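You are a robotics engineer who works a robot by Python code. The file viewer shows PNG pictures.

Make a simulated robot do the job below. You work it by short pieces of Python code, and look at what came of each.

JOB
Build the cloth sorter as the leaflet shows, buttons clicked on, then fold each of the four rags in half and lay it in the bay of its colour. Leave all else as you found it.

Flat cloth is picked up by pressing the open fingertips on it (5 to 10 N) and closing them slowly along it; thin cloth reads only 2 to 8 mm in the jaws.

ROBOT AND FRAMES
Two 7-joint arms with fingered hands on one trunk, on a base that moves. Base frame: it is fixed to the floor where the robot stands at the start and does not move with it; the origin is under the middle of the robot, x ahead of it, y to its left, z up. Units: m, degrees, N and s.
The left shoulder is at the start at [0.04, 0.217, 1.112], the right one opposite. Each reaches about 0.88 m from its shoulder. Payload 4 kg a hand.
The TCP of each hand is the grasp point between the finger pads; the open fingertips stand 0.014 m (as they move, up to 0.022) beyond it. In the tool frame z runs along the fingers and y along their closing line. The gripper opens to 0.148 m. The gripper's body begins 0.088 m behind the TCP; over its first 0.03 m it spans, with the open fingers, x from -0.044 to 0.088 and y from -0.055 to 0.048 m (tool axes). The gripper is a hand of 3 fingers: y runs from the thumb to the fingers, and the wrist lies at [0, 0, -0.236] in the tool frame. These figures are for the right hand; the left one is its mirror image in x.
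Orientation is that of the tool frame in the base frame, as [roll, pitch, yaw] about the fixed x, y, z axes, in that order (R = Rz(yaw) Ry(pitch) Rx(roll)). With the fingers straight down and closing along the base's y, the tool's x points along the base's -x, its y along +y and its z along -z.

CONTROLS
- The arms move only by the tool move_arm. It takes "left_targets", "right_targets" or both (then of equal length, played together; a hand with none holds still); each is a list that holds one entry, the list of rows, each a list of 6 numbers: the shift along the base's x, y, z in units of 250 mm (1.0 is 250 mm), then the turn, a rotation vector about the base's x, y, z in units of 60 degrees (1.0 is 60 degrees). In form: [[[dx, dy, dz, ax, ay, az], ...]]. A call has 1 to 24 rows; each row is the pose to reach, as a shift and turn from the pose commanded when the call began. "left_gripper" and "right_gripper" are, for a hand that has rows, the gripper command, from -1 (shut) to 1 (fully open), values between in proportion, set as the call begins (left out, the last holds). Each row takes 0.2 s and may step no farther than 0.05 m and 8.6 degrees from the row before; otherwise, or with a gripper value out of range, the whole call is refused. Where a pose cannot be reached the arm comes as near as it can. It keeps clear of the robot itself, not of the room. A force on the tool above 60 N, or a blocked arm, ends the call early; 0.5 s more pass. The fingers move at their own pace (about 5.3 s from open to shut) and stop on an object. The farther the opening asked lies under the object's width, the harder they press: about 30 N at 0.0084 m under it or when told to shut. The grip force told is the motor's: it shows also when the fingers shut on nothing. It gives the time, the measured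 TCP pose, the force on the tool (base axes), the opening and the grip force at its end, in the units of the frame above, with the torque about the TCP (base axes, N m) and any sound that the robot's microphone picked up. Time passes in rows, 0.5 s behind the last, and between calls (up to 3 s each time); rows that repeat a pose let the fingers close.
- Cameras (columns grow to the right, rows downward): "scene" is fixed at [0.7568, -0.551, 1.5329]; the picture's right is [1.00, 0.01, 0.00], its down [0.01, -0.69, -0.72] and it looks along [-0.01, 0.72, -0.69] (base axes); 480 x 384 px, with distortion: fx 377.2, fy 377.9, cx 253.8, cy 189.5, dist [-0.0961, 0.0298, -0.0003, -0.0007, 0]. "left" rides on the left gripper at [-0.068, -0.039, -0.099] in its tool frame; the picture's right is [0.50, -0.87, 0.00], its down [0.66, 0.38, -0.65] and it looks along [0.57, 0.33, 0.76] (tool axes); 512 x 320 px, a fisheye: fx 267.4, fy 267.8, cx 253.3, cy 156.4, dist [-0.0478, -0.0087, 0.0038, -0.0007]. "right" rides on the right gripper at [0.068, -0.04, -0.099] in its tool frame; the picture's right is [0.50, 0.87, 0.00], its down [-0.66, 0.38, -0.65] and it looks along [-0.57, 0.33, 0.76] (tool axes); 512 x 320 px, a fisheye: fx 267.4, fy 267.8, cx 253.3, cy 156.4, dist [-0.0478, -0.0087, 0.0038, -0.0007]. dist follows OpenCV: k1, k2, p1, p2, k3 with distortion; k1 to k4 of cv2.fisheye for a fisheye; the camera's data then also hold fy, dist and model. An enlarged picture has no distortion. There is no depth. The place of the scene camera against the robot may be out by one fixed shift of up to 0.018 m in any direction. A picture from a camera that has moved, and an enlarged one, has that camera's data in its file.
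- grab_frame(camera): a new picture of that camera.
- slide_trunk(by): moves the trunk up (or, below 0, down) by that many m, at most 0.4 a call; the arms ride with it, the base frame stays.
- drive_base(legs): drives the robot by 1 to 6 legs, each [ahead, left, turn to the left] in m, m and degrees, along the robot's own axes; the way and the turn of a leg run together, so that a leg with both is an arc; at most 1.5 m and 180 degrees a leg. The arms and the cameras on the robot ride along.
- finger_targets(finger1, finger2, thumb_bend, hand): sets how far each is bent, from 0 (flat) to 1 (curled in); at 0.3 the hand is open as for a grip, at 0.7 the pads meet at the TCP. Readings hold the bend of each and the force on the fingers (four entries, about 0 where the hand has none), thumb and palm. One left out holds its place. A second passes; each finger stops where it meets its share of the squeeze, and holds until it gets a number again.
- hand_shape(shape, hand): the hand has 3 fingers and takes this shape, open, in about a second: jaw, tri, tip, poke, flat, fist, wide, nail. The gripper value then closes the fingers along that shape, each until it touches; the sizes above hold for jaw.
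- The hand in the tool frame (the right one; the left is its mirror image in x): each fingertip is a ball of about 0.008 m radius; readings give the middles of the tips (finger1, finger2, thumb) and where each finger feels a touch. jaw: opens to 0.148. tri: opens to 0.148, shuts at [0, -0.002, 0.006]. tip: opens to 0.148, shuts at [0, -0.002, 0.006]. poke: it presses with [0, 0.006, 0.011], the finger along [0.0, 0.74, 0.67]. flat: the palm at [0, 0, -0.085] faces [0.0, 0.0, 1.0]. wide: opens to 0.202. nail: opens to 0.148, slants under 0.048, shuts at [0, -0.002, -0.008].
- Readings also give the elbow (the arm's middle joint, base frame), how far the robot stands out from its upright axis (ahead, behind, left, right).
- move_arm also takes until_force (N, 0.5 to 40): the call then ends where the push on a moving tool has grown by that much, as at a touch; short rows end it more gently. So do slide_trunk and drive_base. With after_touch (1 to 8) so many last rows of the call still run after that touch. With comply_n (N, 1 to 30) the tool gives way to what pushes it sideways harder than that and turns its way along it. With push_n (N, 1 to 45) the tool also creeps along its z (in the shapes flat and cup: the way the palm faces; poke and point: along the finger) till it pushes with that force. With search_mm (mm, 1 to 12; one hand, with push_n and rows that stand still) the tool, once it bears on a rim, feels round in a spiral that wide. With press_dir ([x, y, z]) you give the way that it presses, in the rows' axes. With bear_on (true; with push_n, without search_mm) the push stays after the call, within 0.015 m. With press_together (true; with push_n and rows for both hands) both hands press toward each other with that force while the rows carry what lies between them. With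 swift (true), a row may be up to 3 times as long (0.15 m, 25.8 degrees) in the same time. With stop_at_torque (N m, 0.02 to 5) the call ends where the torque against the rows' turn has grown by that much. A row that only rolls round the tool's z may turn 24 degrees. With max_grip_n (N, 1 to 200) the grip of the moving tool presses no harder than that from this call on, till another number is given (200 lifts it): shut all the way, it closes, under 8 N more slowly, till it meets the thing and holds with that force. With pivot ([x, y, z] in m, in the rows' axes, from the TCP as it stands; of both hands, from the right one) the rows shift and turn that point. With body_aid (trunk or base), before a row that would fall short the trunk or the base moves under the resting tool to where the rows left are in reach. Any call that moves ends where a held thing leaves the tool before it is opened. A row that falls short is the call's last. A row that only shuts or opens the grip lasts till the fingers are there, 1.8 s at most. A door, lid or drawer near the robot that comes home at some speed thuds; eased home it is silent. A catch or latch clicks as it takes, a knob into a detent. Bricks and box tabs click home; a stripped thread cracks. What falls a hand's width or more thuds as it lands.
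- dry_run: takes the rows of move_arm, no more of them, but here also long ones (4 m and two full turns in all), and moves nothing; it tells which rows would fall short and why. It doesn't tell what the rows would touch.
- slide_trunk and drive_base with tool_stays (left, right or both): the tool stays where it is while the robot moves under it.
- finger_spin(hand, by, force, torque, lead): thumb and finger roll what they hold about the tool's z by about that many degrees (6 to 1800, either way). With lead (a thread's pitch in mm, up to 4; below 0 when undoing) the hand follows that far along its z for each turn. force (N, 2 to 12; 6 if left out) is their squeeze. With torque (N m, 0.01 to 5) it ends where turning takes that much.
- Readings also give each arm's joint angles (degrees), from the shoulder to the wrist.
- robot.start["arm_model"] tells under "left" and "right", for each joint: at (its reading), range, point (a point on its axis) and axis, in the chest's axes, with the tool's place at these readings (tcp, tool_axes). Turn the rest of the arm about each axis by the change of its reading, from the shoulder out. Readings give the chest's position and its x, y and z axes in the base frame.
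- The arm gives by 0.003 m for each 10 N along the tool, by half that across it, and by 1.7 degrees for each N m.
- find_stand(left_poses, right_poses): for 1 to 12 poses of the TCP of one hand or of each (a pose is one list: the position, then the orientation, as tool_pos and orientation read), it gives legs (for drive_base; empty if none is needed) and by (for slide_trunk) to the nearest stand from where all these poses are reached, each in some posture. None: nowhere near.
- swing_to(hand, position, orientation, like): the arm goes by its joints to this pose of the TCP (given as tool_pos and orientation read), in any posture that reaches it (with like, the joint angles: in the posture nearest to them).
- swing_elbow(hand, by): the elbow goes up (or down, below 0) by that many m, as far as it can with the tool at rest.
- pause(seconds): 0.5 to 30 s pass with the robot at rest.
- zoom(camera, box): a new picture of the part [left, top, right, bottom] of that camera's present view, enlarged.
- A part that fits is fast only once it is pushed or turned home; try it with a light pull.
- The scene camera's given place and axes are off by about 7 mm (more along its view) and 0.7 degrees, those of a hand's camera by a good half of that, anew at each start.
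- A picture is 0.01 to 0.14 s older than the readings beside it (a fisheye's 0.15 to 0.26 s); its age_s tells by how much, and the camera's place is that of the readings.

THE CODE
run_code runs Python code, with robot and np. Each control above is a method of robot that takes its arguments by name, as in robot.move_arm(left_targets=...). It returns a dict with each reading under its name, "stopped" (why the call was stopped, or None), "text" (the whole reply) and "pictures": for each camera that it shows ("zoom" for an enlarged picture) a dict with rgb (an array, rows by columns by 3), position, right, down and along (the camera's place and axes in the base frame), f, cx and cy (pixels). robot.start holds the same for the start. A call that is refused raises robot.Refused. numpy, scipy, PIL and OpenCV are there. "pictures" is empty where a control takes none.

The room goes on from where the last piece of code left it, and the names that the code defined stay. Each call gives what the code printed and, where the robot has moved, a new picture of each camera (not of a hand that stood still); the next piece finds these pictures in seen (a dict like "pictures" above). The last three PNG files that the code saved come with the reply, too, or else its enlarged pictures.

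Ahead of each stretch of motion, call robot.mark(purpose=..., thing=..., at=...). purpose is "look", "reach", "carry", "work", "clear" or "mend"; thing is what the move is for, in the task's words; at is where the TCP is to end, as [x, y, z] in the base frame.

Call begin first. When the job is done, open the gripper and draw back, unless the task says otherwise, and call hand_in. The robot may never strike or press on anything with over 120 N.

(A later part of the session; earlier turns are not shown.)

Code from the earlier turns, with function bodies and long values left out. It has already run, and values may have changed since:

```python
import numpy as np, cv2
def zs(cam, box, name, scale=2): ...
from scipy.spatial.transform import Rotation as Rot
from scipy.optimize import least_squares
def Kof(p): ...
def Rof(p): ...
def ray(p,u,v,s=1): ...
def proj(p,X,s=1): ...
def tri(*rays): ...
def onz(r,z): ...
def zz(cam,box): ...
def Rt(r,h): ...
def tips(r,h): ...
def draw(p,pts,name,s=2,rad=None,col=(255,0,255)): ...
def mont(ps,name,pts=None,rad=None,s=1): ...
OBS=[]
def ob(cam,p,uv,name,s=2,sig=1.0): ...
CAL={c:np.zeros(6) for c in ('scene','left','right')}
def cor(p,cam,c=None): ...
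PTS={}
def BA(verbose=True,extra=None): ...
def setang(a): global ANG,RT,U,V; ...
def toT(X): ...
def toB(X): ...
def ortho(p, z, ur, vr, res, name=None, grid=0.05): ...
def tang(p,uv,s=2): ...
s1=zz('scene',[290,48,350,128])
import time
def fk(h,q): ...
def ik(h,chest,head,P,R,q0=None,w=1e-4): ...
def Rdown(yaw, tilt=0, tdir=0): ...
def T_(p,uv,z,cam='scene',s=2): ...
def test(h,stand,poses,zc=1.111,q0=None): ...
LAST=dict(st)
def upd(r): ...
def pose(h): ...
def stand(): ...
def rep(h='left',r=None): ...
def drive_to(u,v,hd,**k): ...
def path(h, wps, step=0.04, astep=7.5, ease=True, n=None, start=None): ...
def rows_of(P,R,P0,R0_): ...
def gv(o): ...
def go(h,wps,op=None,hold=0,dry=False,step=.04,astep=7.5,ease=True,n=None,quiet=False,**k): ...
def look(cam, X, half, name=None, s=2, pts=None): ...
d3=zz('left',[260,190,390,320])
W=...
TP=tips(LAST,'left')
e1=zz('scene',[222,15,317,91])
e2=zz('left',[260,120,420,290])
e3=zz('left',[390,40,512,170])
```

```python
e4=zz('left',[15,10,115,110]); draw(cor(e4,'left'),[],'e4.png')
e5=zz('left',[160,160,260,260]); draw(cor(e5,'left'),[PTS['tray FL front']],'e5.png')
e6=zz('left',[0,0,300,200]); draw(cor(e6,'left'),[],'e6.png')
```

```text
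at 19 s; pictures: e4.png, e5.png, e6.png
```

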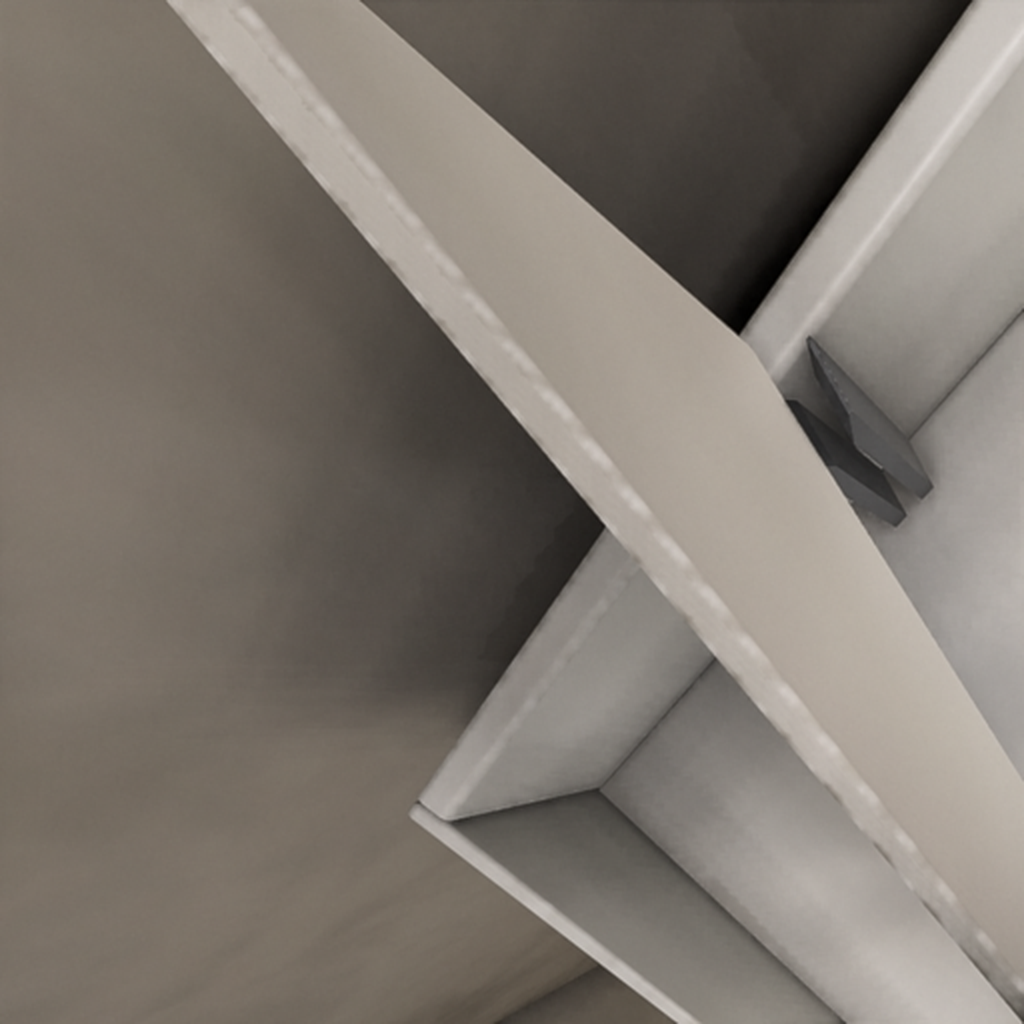

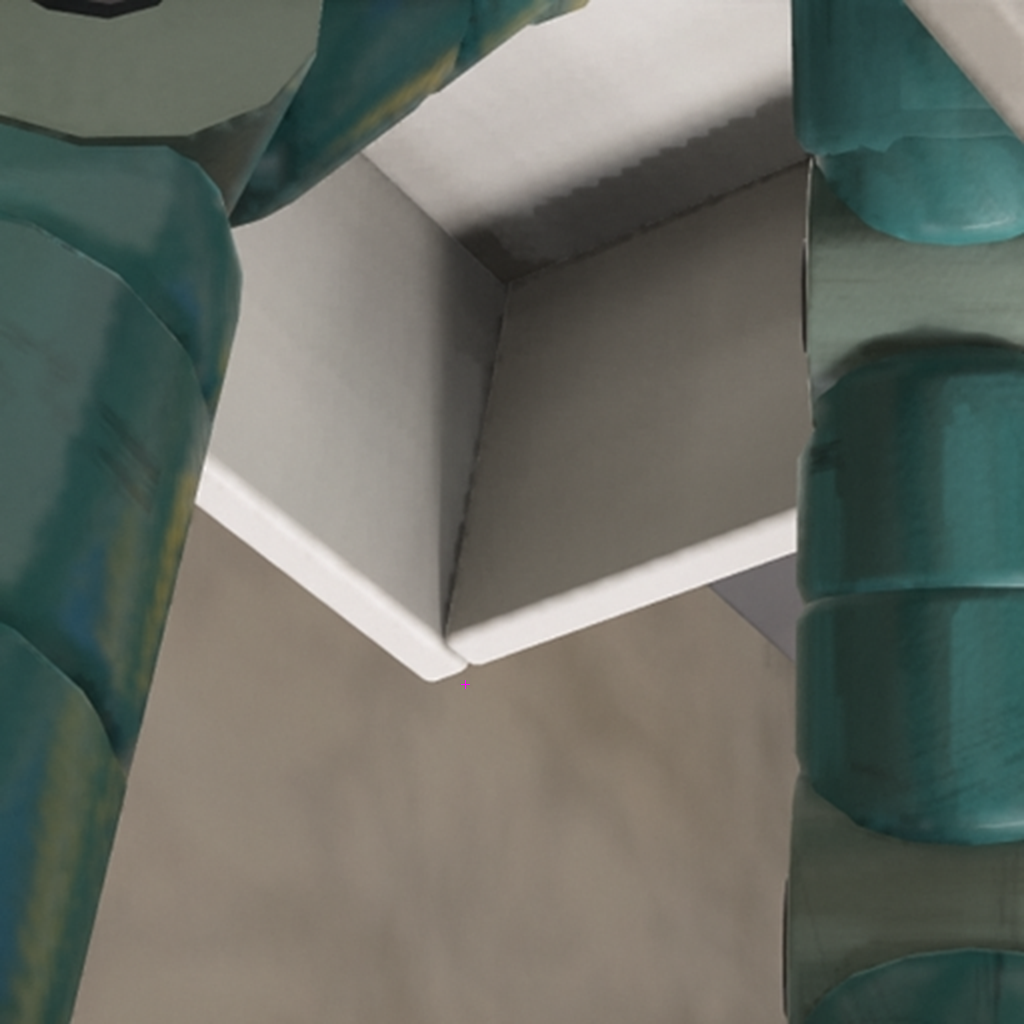

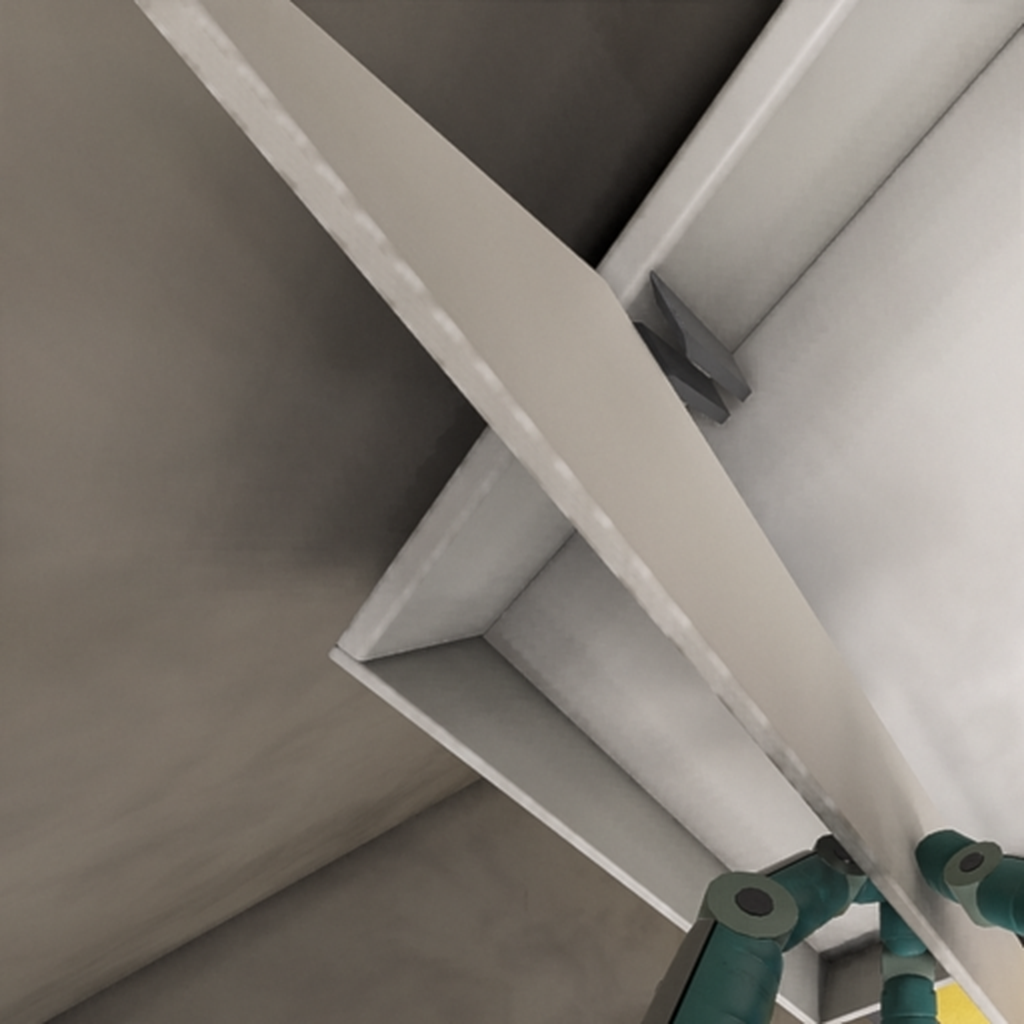

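```python
for n,uv in {'k3a':(809,337),'k3c':(850,420),'floorBL':(599,788),'tray FL back':(412,815)}.items(): ob('left',e4,uv,n,sig=1.5)
for n,uv in {'tray FL front':(431,682),'floorFL':(509,281)}.items(): ob('left',e5,uv,n,sig=1.5)
for n,uv in {'f2a':(516,884),'f2b':(478,899)}.items(): ob('left',e3,uv,n)
for n,uv in {'yel FL':(234,748),'yel BR':(794,184),'blu BL':(920,130),'blu FL':(955,579)}.items(): ob('left',e2,uv,n,sig=1.5)
for n,uv in {'k3a':(335,103),'k3c':(311,105),'k3b':(321,87),'k3d':(298,88),'floorBL':(180,70),'k2a':(500,298),'k2c':(472,301),'k2b':(484,279),'k2d':(458,282)}.items(): ob('scene',s1,uv,n)
ob('scene',e1,(479,275),TP[2],sig=2.5)
TM=dict(u=.85,v=.352,yaw=0.,D=.287,w=.008,p=.168,Lh=.34,zt=.89,zf=.828,zl=.85,z0=.822,lw=.043,rd=.011,m=.0075,zr=.89,ap=-.03,bp=-.208,zp=.86,bs=.33)
def tray_pts(t):
    P={}
    for i in (1,2,3):
        b=(i-2)*t['p']
        P['f%da'%i]=(t['rd'],b-t['m'],t['zr']); P['f%db'%i]=(t['rd'],b+t['m'],t['zr'])
        P['k%da'%i]=(t['D'],b-t['m'],t['zr']); P['k%db'%i]=(t['D'],b+t['m'],t['zr'])
        P['k%dc'%i]=(t['D']-t['rd'],b-t['m'],t['zr']); P['k%dd'%i]=(t['D']-t['rd'],b+t['m'],t['zr'])
        P['slotF%d'%i]=(0,b,t['zt']); P['slotB%d'%i]=(t['D'],b,t['zt'])
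    for i in (1,2,3,4): P['peg%d'%i]=(t['ap'],t['bp']+(i-1)*t['p'],t['zp'])
    P['screw']=(t['ap'],-t['bs'],t['zl']+.001); P['screwL']=(t['ap'],t['bs'],t['zl']+.001)
    w,L=t['w'],t['Lh']
    P['tray FL front']=(-w,L,t['zt']); P['wall corner']=(-w,-L,t['zt']); P['tray FL back']=(t['D']+w,L,t['zt'])
    P['ledge corner top']=(-w-t['lw'],-L,t['zl']); P['ledge L']=(-w-t['lw'],L,t['zl']); P['ledge corner bot']=(-w-t['lw'],-L,t['z0'])
    P['floorBL']=(t['D'],L-w,t['zf']); P['floorFL']=(0,L-w,t['zf'])
    c,s_=np.cos(t['yaw']),np.sin(t['yaw'])
    return {k:toB([t['u']+c*a-s_*b,t['v']+s_*a+c*b,z]) for k,(a,b,z) in P.items()}
def vkey(cam,p): return (cam,)+tuple(np.round(p['position'],4))
VIEW={}
def cor(p,cam,c=None):
    if c is None: c=CAL[cam]+VIEW.get(vkey(cam,p),0)
    R=Rof(p); q=dict(p); q['position']=np.array(p['position'])+R@c[:3]
    R2=R@Rot.from_rotvec(c[3:]).as_matrix(); q['right'],q['down'],q['along']=R2.T
    return q
def BA2(show=2.5):
    tp=tray_pts(TM); keys=list(TM)
    cnt={}
    for o in OBS:
        if isinstance(o[4],str): cnt.setdefault(o[4],set()).add(vkey(o[0],o[1]))
    names=[n for n in cnt if n not in tp and len(cnt[n])>=2]
    X0=[tri(*[ray(cor(o[1],o[0]),o[2],o[3]) for o in OBS if isinstance(o[4],str) and o[4]==n])[0] for n in names]
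    cams=['scene','left','right']
    pri={'scene':[.010,.010,.012,.012,.012,.012],'left':[.003]*3+[.006]*3,'right':[.003]*3+[.006]*3}
    use=[o for o in OBS if not isinstance(o[4],str) or o[4] in names or o[4] in tp]
    views=sorted({vkey(o[0],o[1]) for o in use if o[0]!='scene'})
    groups={}
    for i,o in enumerate(use): groups.setdefault((vkey(o[0],o[1]),o[1]['f'],o[1]['cx'],o[1]['cy']),[]).append(i)
    n1=18+len(keys); n2=n1+6*len(views)
    uvs=np.array([[o[2],o[3]] for o in use]); sg=np.array([o[5] for o in use])[:,None]
    def f(x):
        C={c:x[6*i:6*i+6] for i,c in enumerate(cams)}; P=dict(zip(names,x[n2:].reshape(-1,3))); P.update(tray_pts(dict(zip(keys,x[18:n1]))))
        Vw=dict(zip(views,x[n1:n2].reshape(-1,6))); out=np.zeros((len(use),2))
        for g,idx in groups.items():
            cam,p=use[idx[0]][:2]
            out[idx]=proj(cor(p,cam,C[cam]+Vw.get(g[0],0)),[P[use[i][4]] if isinstance(use[i][4],str) else use[i][4] for i in idx])
        return np.r_[((out-uvs)/sg).ravel(),np.concatenate([C[c]/pri[c] for c in cams]),(x[n1:n2].reshape(-1,6)/([.0006]*3+[.002]*3)).ravel()]
    x0=np.r_[np.concatenate([CAL[c] for c in cams]),[TM[k] for k in keys],np.concatenate([VIEW.get(v,np.zeros(6)) for v in views]),np.ravel(X0)]
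    s=least_squares(f,x0,x_scale=.001,loss='soft_l1',f_scale=2,max_nfev=25)
    for i,c in enumerate(cams): CAL[c]=s.x[6*i:6*i+6]
    TM.update(zip(keys,s.x[18:n1])); VIEW.update(zip(views,s.x[n1:n2].reshape(-1,6)))
    PTS.update(zip(names,s.x[n2:].reshape(-1,3))); PTS.update(tray_pts(TM))
    r=s.fun[:2*len(use)].reshape(-1,2); print('rms',np.sqrt((r**2).mean()))
    for c in cams: print(c,CAL[c][:3]*1000,np.degrees(CAL[c][3:]))
    print({k:round(float(v),4) for k,v in TM.items()})
    for v in views: print(v[0],np.array(v[1:]),(VIEW[v][:3]*1000).round(1),np.degrees(VIEW[v][3:]).round(2))
    for o,e in zip(use,r):
        if np.hypot(*e)>show: print('  out',o[0],o[4],e)
t0=time.time(); BA2(); print(time.time()-t0)
for n in ('slotF3','slotB3','d2 near top','d2 far top'): print(n,toT(PTS[n]))
E1=cor(e1,'scene')
for n,a,p,b in (('bot back',(813,376),e4,(748,343)),('bot front',(100,468),e2,(360,388)),('top front',(92,238),e2,(497,822))):
    X,e=tri(ray(E1,*a,2),ray(cor(p,'left'),*b,2)); print(n,toT(X),e)
```

```text
rms 0.5826267133102966
scene [  5.7236   1.0031 -12.6449] [-0.782   0.1199 -0.1739]
left [-1.4418  2.3224 -0.0228] [-0.1464  0.011   0.2307]
right [2.5846 0.7797 1.6158] [ 0.364   0.207  -0.2296]
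{'u': 0.8492, 'v': 0.3506, 'yaw': 0.0032, 'D': 0.2895, 'w': 0.007, 'p': 0.1677, 'Lh': 0.3419, 'zt': 0.8897, 'zf': 0.8251, 'zl': 0.8496, 'z0': 0.8216, 'lw': 0.0444, 'rd': 0.0109, 'm': 0.0075, 'zr': 0.8904, 'ap': -0.0308, 'bp': -0.2061, 'zp': 0.8596, 'bs': 0.3308}
left [0.4629 0.1805 1.1858] [-0.  -0.2  0. ] [ 0.03 -0.   -0.  ]
left [0.6332 0.0235 1.1862] [-0.4 -0.1  0.1] [ 0.04 -0.04  0.01]
left [ 0.8127 -0.0083  1.0589] [-0.1  0.1  0.8] [-0.03  0.06 -0.08]
left [ 0.8141 -0.0093  0.9951] [ 0.3  0.1 -0.1] [-0.03  0.06 -0.02]
left [0.8805 0.7627 1.0771] [ 0.2  0.2 -0.8] [-0.03 -0.08  0.12]
right [ 0.3331 -0.1601  1.1688] [0. 0. 0.] [-0.02 -0.   -0.01]
right [ 0.3679 -0.1586  1.1687] [0.1 0.  0.1] [ 0.05  0.02 -0.01]
  out scene wall corner [1.5978 4.8164]
2.377594232559204
slotF3 [0.8487 0.5183 0.8897]
slotB3 [1.1382 0.5193 0.8897]
d2 near top [ 0.8572 -0.3158  0.9158]
d2 far top [ 0.862  -0.0297  0.9152]
bot back [1.1341 0.5182 0.9129] [0.0004, 0.0004]
bot front [0.8485 0.512  0.9138] [0.0013, 0.0013]
top front [0.8482 0.5111 1.0007] [0.0004, 0.0004]
at 19 s; pictures: none, as the robot has not moved
```

```python
def rel(h,d,yaw=0,**k):
    P,R=pose(h); return go(h,[(toT(P)+np.array(d),Rot.from_euler('z',yaw,degrees=True).as_matrix()@R)],**k)
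r=rel('left',[.002,.001,-.019],-1.05,n=3)
g1=zz('scene',[222,25,317,101]); draw(cor(g1,'scene'),[PTS[k] for k in ('slotF3','slotB3')],'g1.png')
g2=zz('left',[260,120,420,290]); draw(cor(g2,'left'),[PTS[k] for k in ('slotF3','f3a','f3b')],'g2.png')
g3=zz('left',[15,10,115,110]); draw(cor(g3,'left'),[PTS[k] for k in ('slotB3','k3a','k3b')],'g3.png')
```

```text
t 20.6 stop None | left T [0.9966 0.5199 0.9596] yaw 89.10 z [ 0.0035 -0.0001 -1.    ] F [ 0.3 -0.2 -0.8] M [0.02 0.05 0.01] open 0.0058 grip 29.7 q [  52.  100.  -44.   25. -137.  122. -147.]
   > left_touch: [-, -, [-0.0003, -0.0052, 0.0047]]
at 21 s; pictures: scene, left, g1.png, g2.png, g3.png
```

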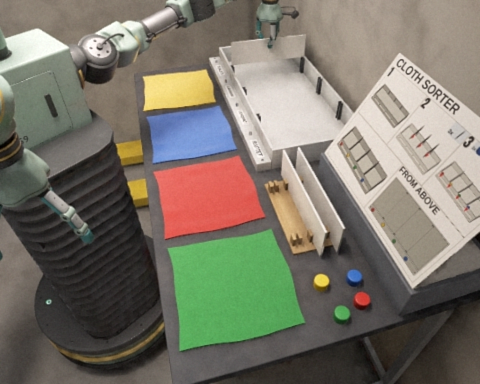

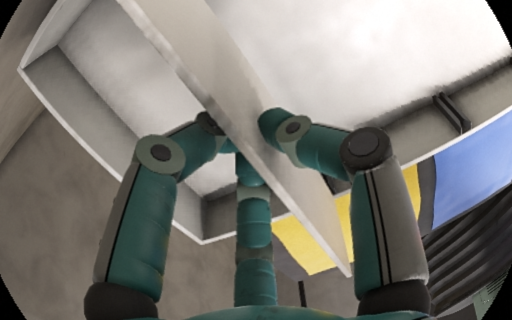

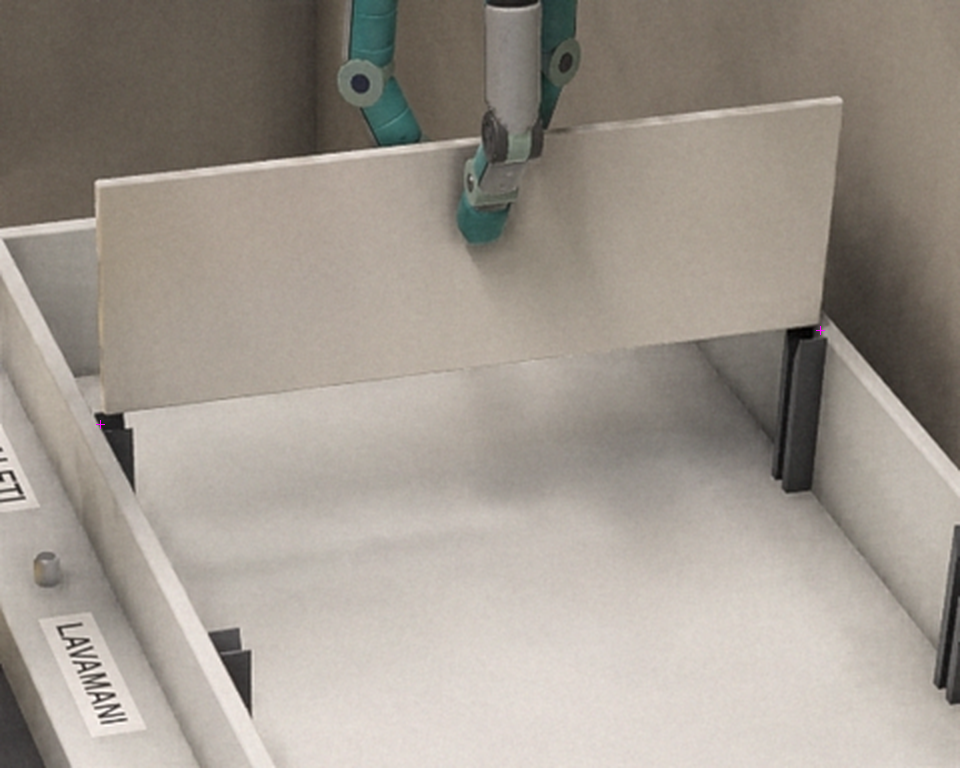

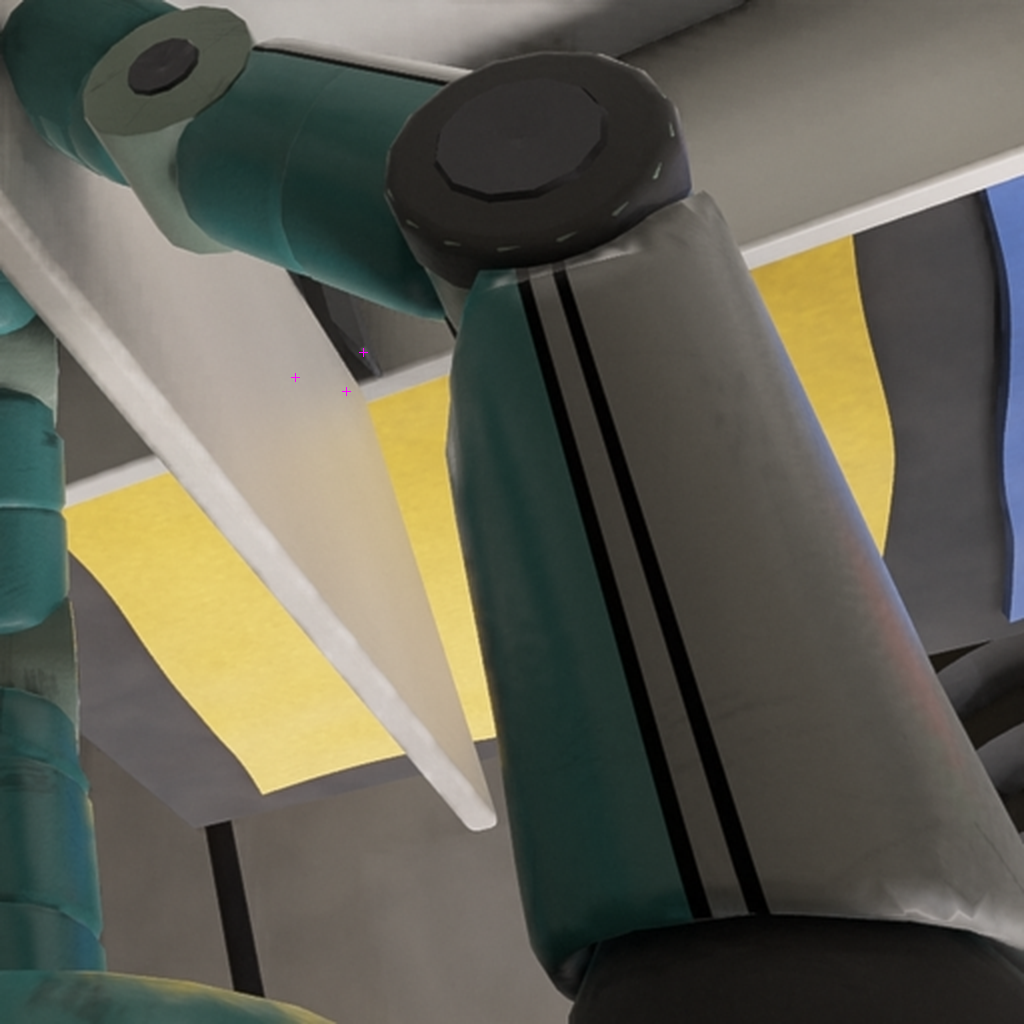

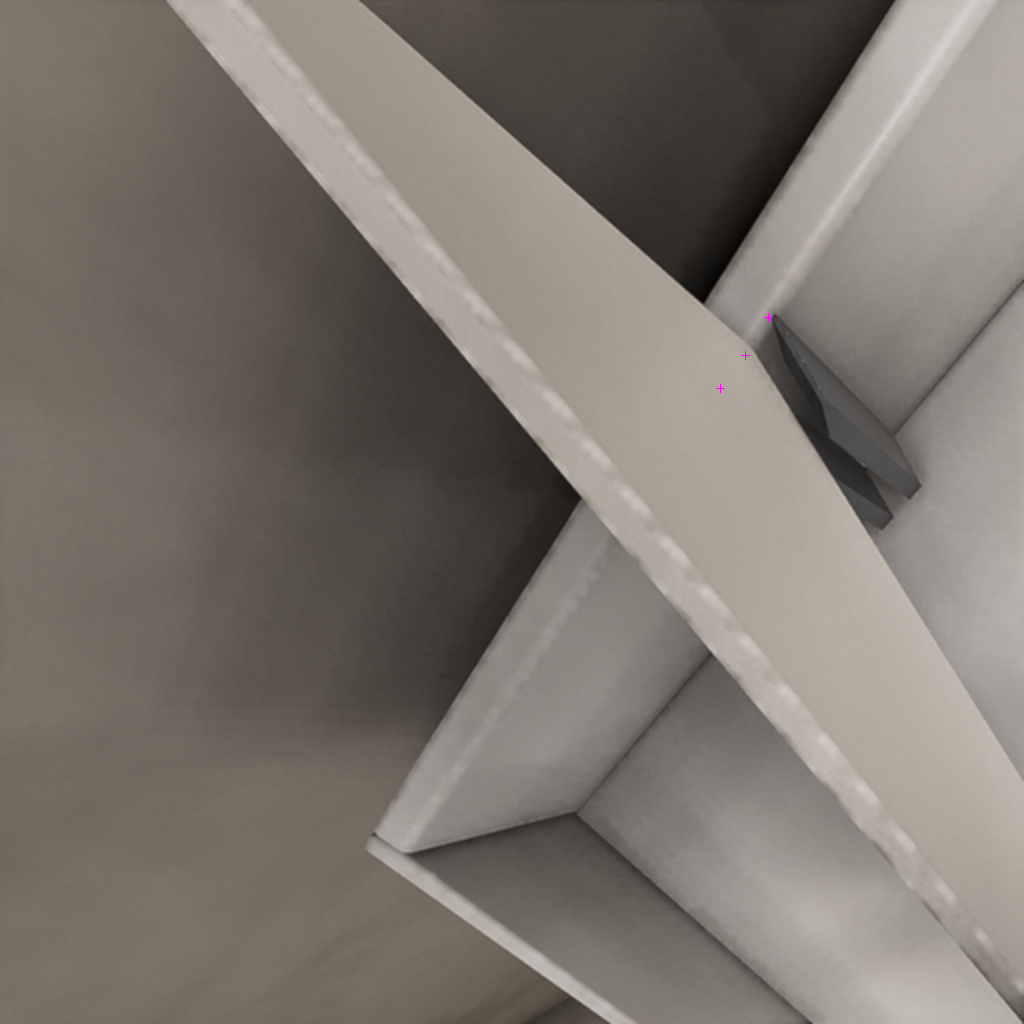

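```python
robot.mark(purpose='work',thing='first divider into its slots',at=toB([.9962,.520,.892]).tolist())
r=rel('left',[-.0004,0,-.074],n=15,ease=False,until_force=8)
print(r['text'][:300])
```

```text
t 24.2 stop stopped in row 15 (left hand): the force on the tool changed by as much as was asked; the commanded pose now lies on the row's line, as far along as the tool got | left T [0.9952 0.5198 0.8924] yaw 89.00 z [ 0.0017 -0.     -1.    ] F [ 1.2 -0.1  0.7] M [0.01 0.04 0.02] open 0.0061 grip 30.3 q [  75.  102.  -80.   32. -119.  109. -135.]
   > left_touch: [-, -, [-0.0002, -0.0059, 0.0049]]
   > stopped in row 15 (left hand): the force on the tool changed by as much as was asked; the commanded pose now lies on the row's line, as far along as the tool got
time: 24.2
left_tool_pos: [0.8052, 0.7824, 0.8924]
left_orientation: [-180.0, 0.1, -164.4]
left_ft_force: [1.2, 0.3, 0.7]
left_wrist_torque: [0.0, 0.04, 0.02]
left_opening: 0.0061
left_finger_force: 30.3
left_shape: jaw
left_bend: [0.71, 0.71, 0.68]
left_finger forces: [0.0, 0.0, 0.0, 0.1, 28.8, 0.1
at 24 s; pictures: scene, left
```

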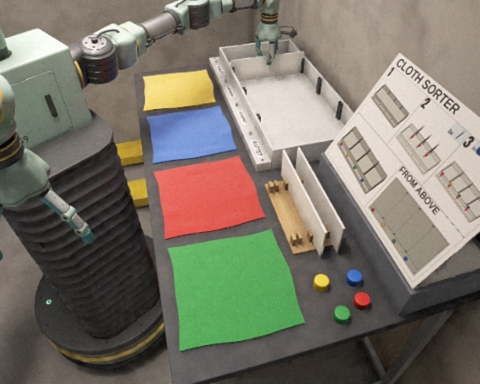

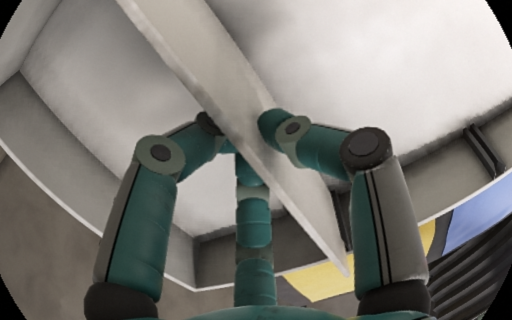

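```python
r=upd(robot.move_arm(left_targets=[[[0]*6]*5],push_n=15)); rep(); print(r['text'][-400:]); print(LAST.get('left_mean force'))
g1=zz('scene',[222,35,317,111]); draw(cor(g1,'scene'),[PTS[k] for k in ('slotF3','slotB3')],'g1.png')
g2=zz('left',[280,150,400,290]); draw(cor(g2,'left'),[PTS[k] for k in ('slotF3','f3a','f3b')],'g2.png')
```

```text
t 25.4 stop None | left T [0.9949 0.5193 0.8918] yaw 89.10 z [ 0.007  -0.0001 -1.    ] F [ 3.   0.7 13.3] M [-0.   -0.01  0.03] open 0.0063 grip 30.4 q [  75.  101.  -81.   32. -118.  108. -135.]
   > left_touch: [-, -, [0.0001, -0.0048, 0.005]]
30.4, -81.3, 104.0, -115.0, 130.1, 120.7]
right_elbow: [0.173, -0.306, 1.23]
left joints allow a turn about the tool's z of: [40.0, -320.0]
trunk travel left (down, up): [-0.283, 0.223]
robot x, y, heading: [0.1678, 0.2071, -42.7]
stands out: [0.52, 0.28, 0.91, 0.44]
chest position: [0.1744, 0.2046, 1.1119]
chest axes: [[0.7346, -0.6785, -0.0027], [0.6785, 0.7346, -0.0005], [0.0023, -0.0015, 1.0]]
[3.17, 1.83, 9.31]
at 25 s; pictures: scene, g1.png, g2.png
```

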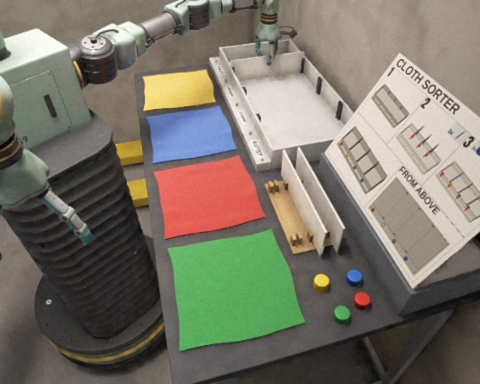

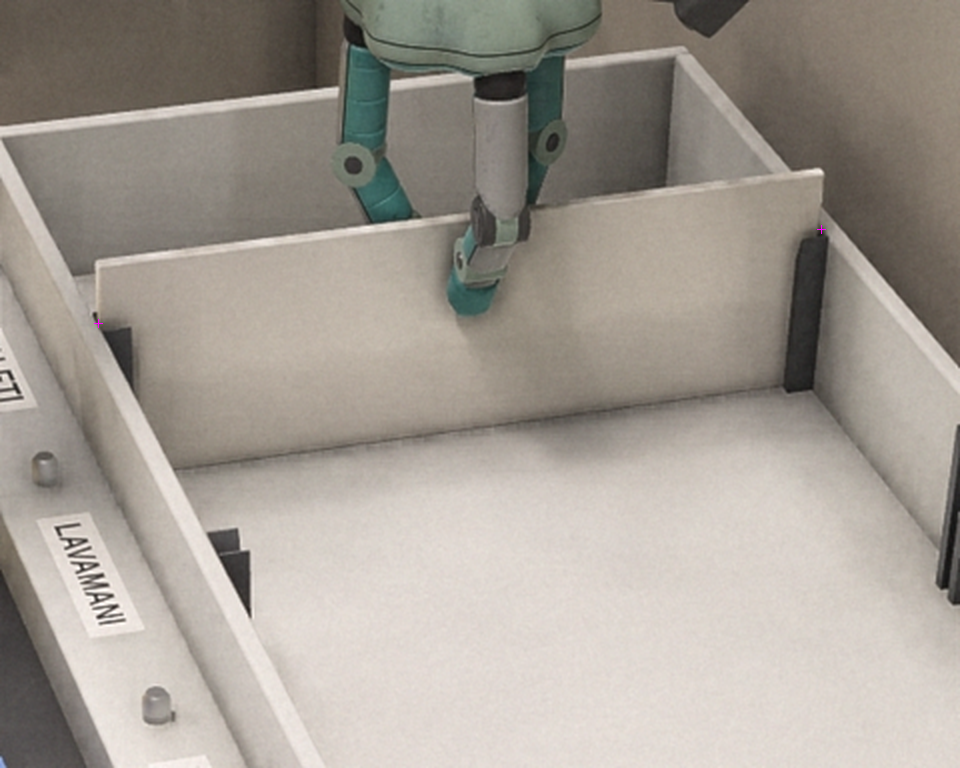

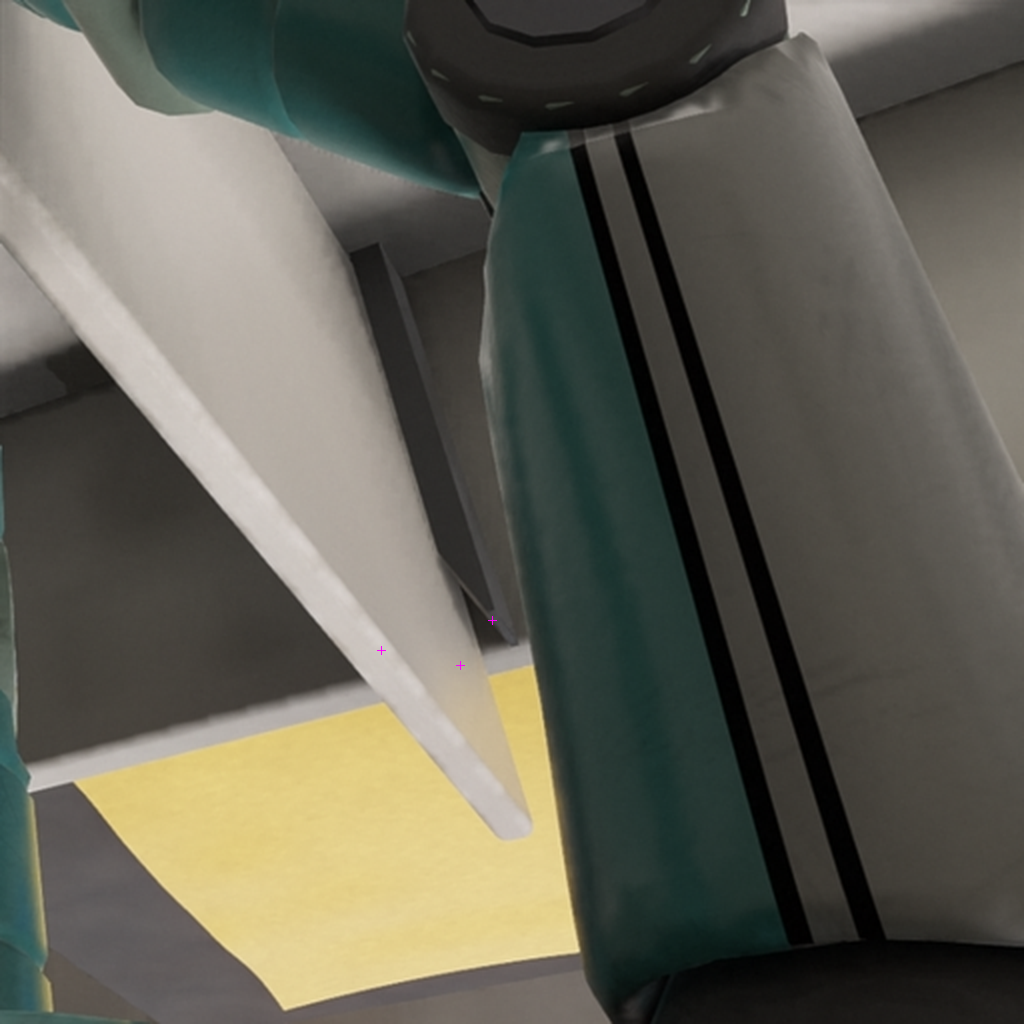

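```python
def grip(h,op,n=1,**k):
    r=upd(robot.move_arm(**{h+'_targets':[[[0]*6]*n],h+'_gripper':gv(op)},**k)); rep(h,r); return r
robot.mark(purpose='clear',thing='first divider',at=toB([.995,.52,.96]).tolist())
r=grip('left',.04)
robot.mark(purpose='reach',thing='second divider',at=toB([.862,-.1728,.896]).tolist())
W=[([.995,.520,.935],Rdown(89.1)),([.985,.47,.975],Rdown(84)),([.89,.08,.99],Rdown(30)),([.863,-.15,.975],Rdown(1)),([.862,-.1728,.945],Rdown(-1.0))]
r=go('left',W,step=.045,astep=7.5)
g1=zz('scene',[255,140,355,265]); draw(cor(g1,'scene'),list(tips(LAST,'left'))+[PTS[k] for k in ('d2 near top','d2 far top')],'g1.png')
g2=zz('left',[130,60,380,320]); draw(cor(g2,'left'),[PTS['d2 near top']*a+PTS['d2 far top']*(1-a) for a in np.linspace(0,1,11)],'g2.png')
```

```text
t 28.4 stop None | left T [0.9952 0.5203 0.8924] yaw 89.10 z [ 0.0052 -0.0001 -1.    ] F [-0.1  0.   0. ] M [ 0.   -0.03  0.  ] open 0.0394 grip 0.1 q [  75.  102.  -80.   33. -118.  108. -135.]
t 33.0 stop None | left T [ 0.8615 -0.1747  0.9397] yaw -0.90 z [-0.0052  0.0053 -1.    ] F [ 0.4 -0.2  0. ] M [0.03 0.06 0.01] open 0.0389 grip 0.0 q [  94.   42.  -83.   60. -136.  124. -147.]
at 33 s; pictures: scene, left, g1.png, g2.png
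```

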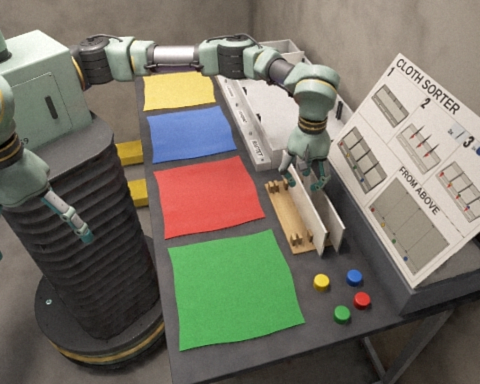

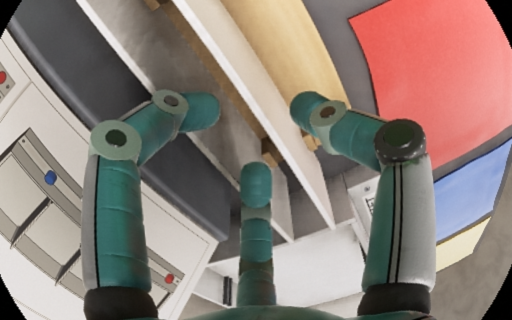

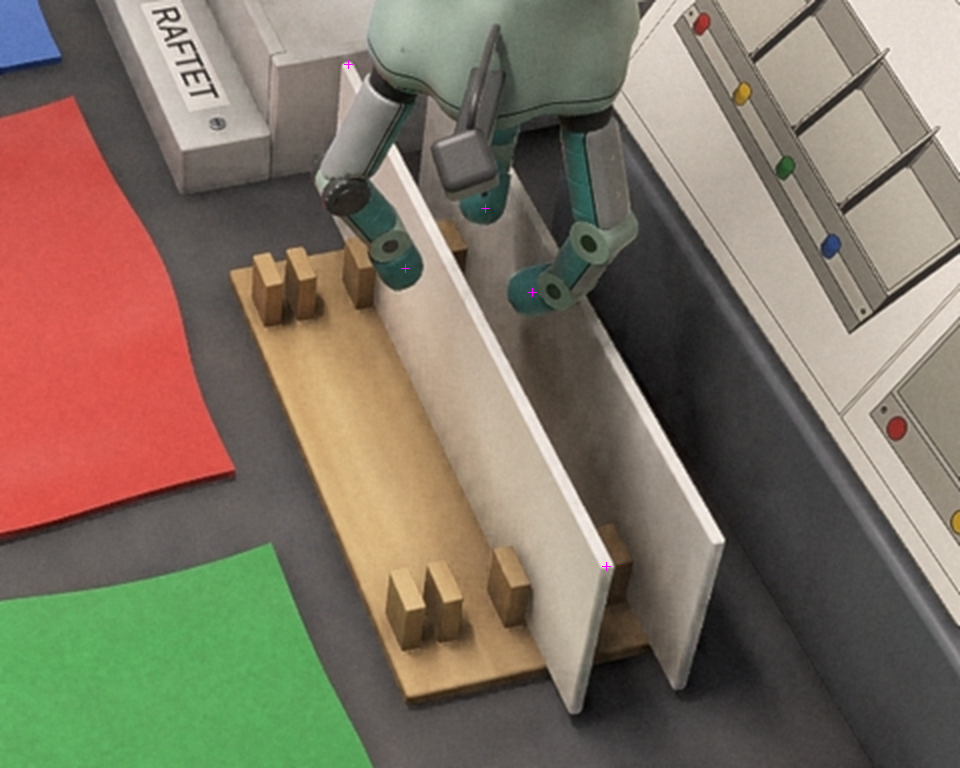

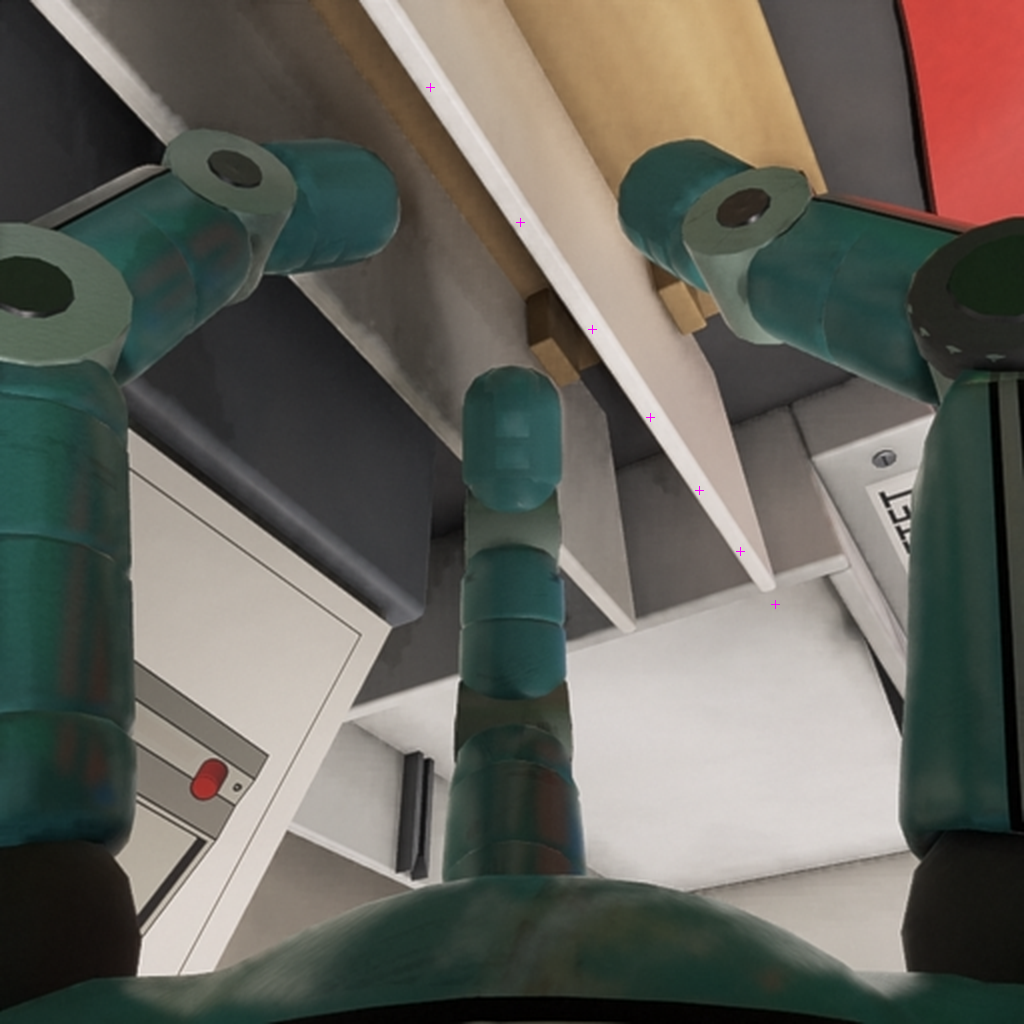

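```python
print(g2['position'],g2['along'],g2['age_s'])
g2=zz('left',[130,60,380,320]); draw(cor(g2,'left'),[PTS['d2 near top']*a+PTS['d2 far top']*(1-a) for a in np.linspace(0,1,11)]+[PTS['screw'],PTS['k1a'],PTS['d3 far top']],'g2.png')
print(g2['position'],g2['along'],g2['age_s'])
r=robot.grab_frame(camera='left'); print(r.keys(), r['text'][:400])
```

```text
[0.8556 0.0014 1.0383] [ 0.1572  0.6367 -0.7549] 0.244
[0.8556 0.0014 1.0383] [ 0.1572  0.6367 -0.7549] 0.244
dict_keys(['stopped', 'text', 'taken', 'pictures']) taken
at 33 s; pictures: g2.png
```

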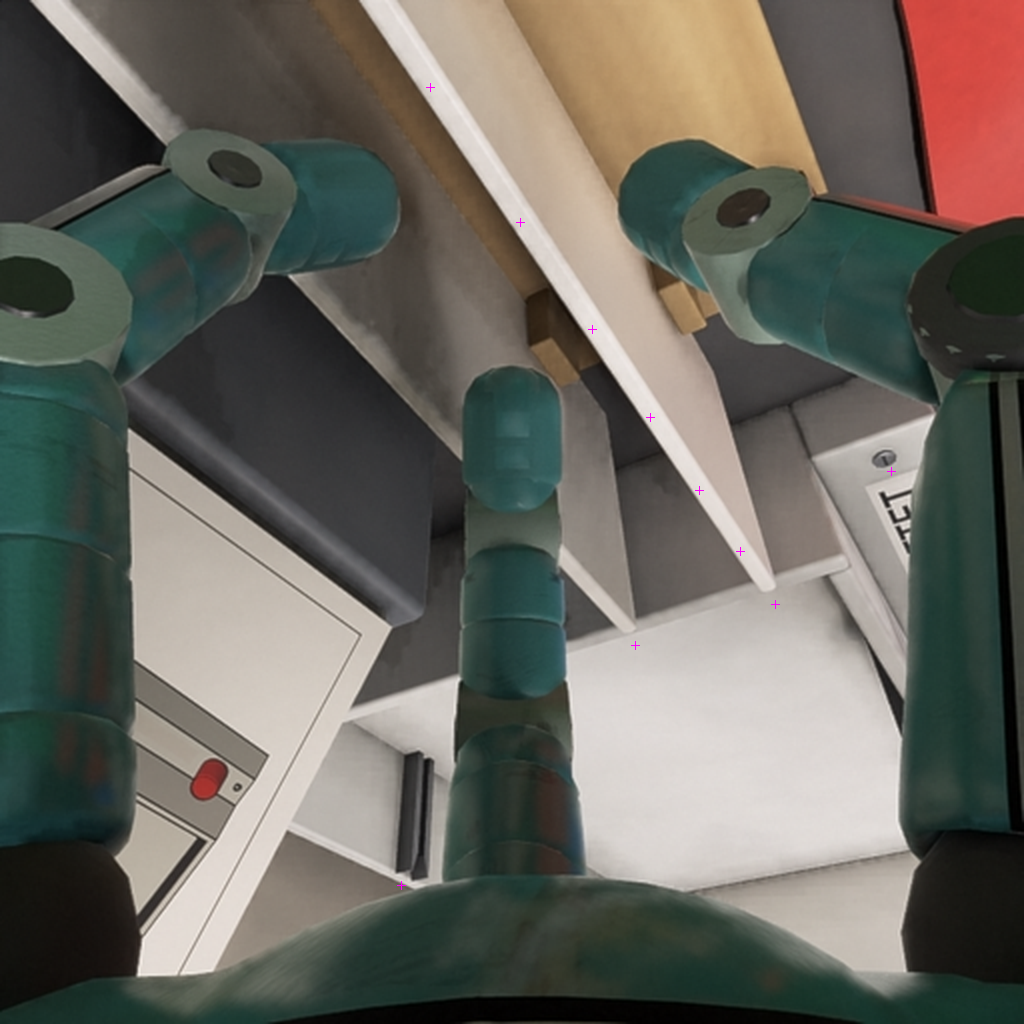

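```python
r=go('left',[([.862,-.1732,.896],Rdown(-1.0))],step=.02)
if not r['stopped'] and np.linalg.norm(LAST['left_ft_force'])<3:
    r=grip('left',0,n=2,max_grip_n=30)
print(LAST['left_fingertips'],LAST['left_finger forces'])
h1=zz('scene',[255,140,355,265]); draw(cor(h1,'scene'),[PTS[k] for k in ('d2 near top','d2 far top')],'g1.png')
h2=zz('left',[190,190,400,320]); draw(cor(h2,'left'),[PTS[k] for k in ('d2 far top','d3 far top','screw','k1a','k1b','k1c','k1d','wall corner')],'g2.png')
```

```text
t 34.5 stop None | left T [ 0.8625 -0.1733  0.8954] yaw -1.00 z [ 0.0018  0.0017 -1.    ] F [ 0.2 -0.2 -0.2] M [0.03 0.   0.  ] open 0.0389 grip 0.1 q [  88.   43.  -81.   63. -135.  119. -143.]
t 36.9 stop None | left T [ 0.8623 -0.1726  0.8951] yaw -1.00 z [ 0.0018  0.0017 -1.    ] F [-0.4 -0.4 -0.3] M [ 0.03 -0.03 -0.01] open 0.0067 grip 29.9 q [  88.   43.  -81.   63. -135.  119. -143.]
   > left_touch: [[-0.0018, 0.0017, 0.0034], -, [0.0, -0.0057, 0.0048]]
[[-0.0032, 0.0051, 0.0035], [0.0073, 0.0049, 0.0033], [0.0, -0.0084, 0.0052]] [29.5, 0.1, 0.0, 0.1, 28.2, 0.0]
at 37 s; pictures: scene, left, g1.png, g2.png
```

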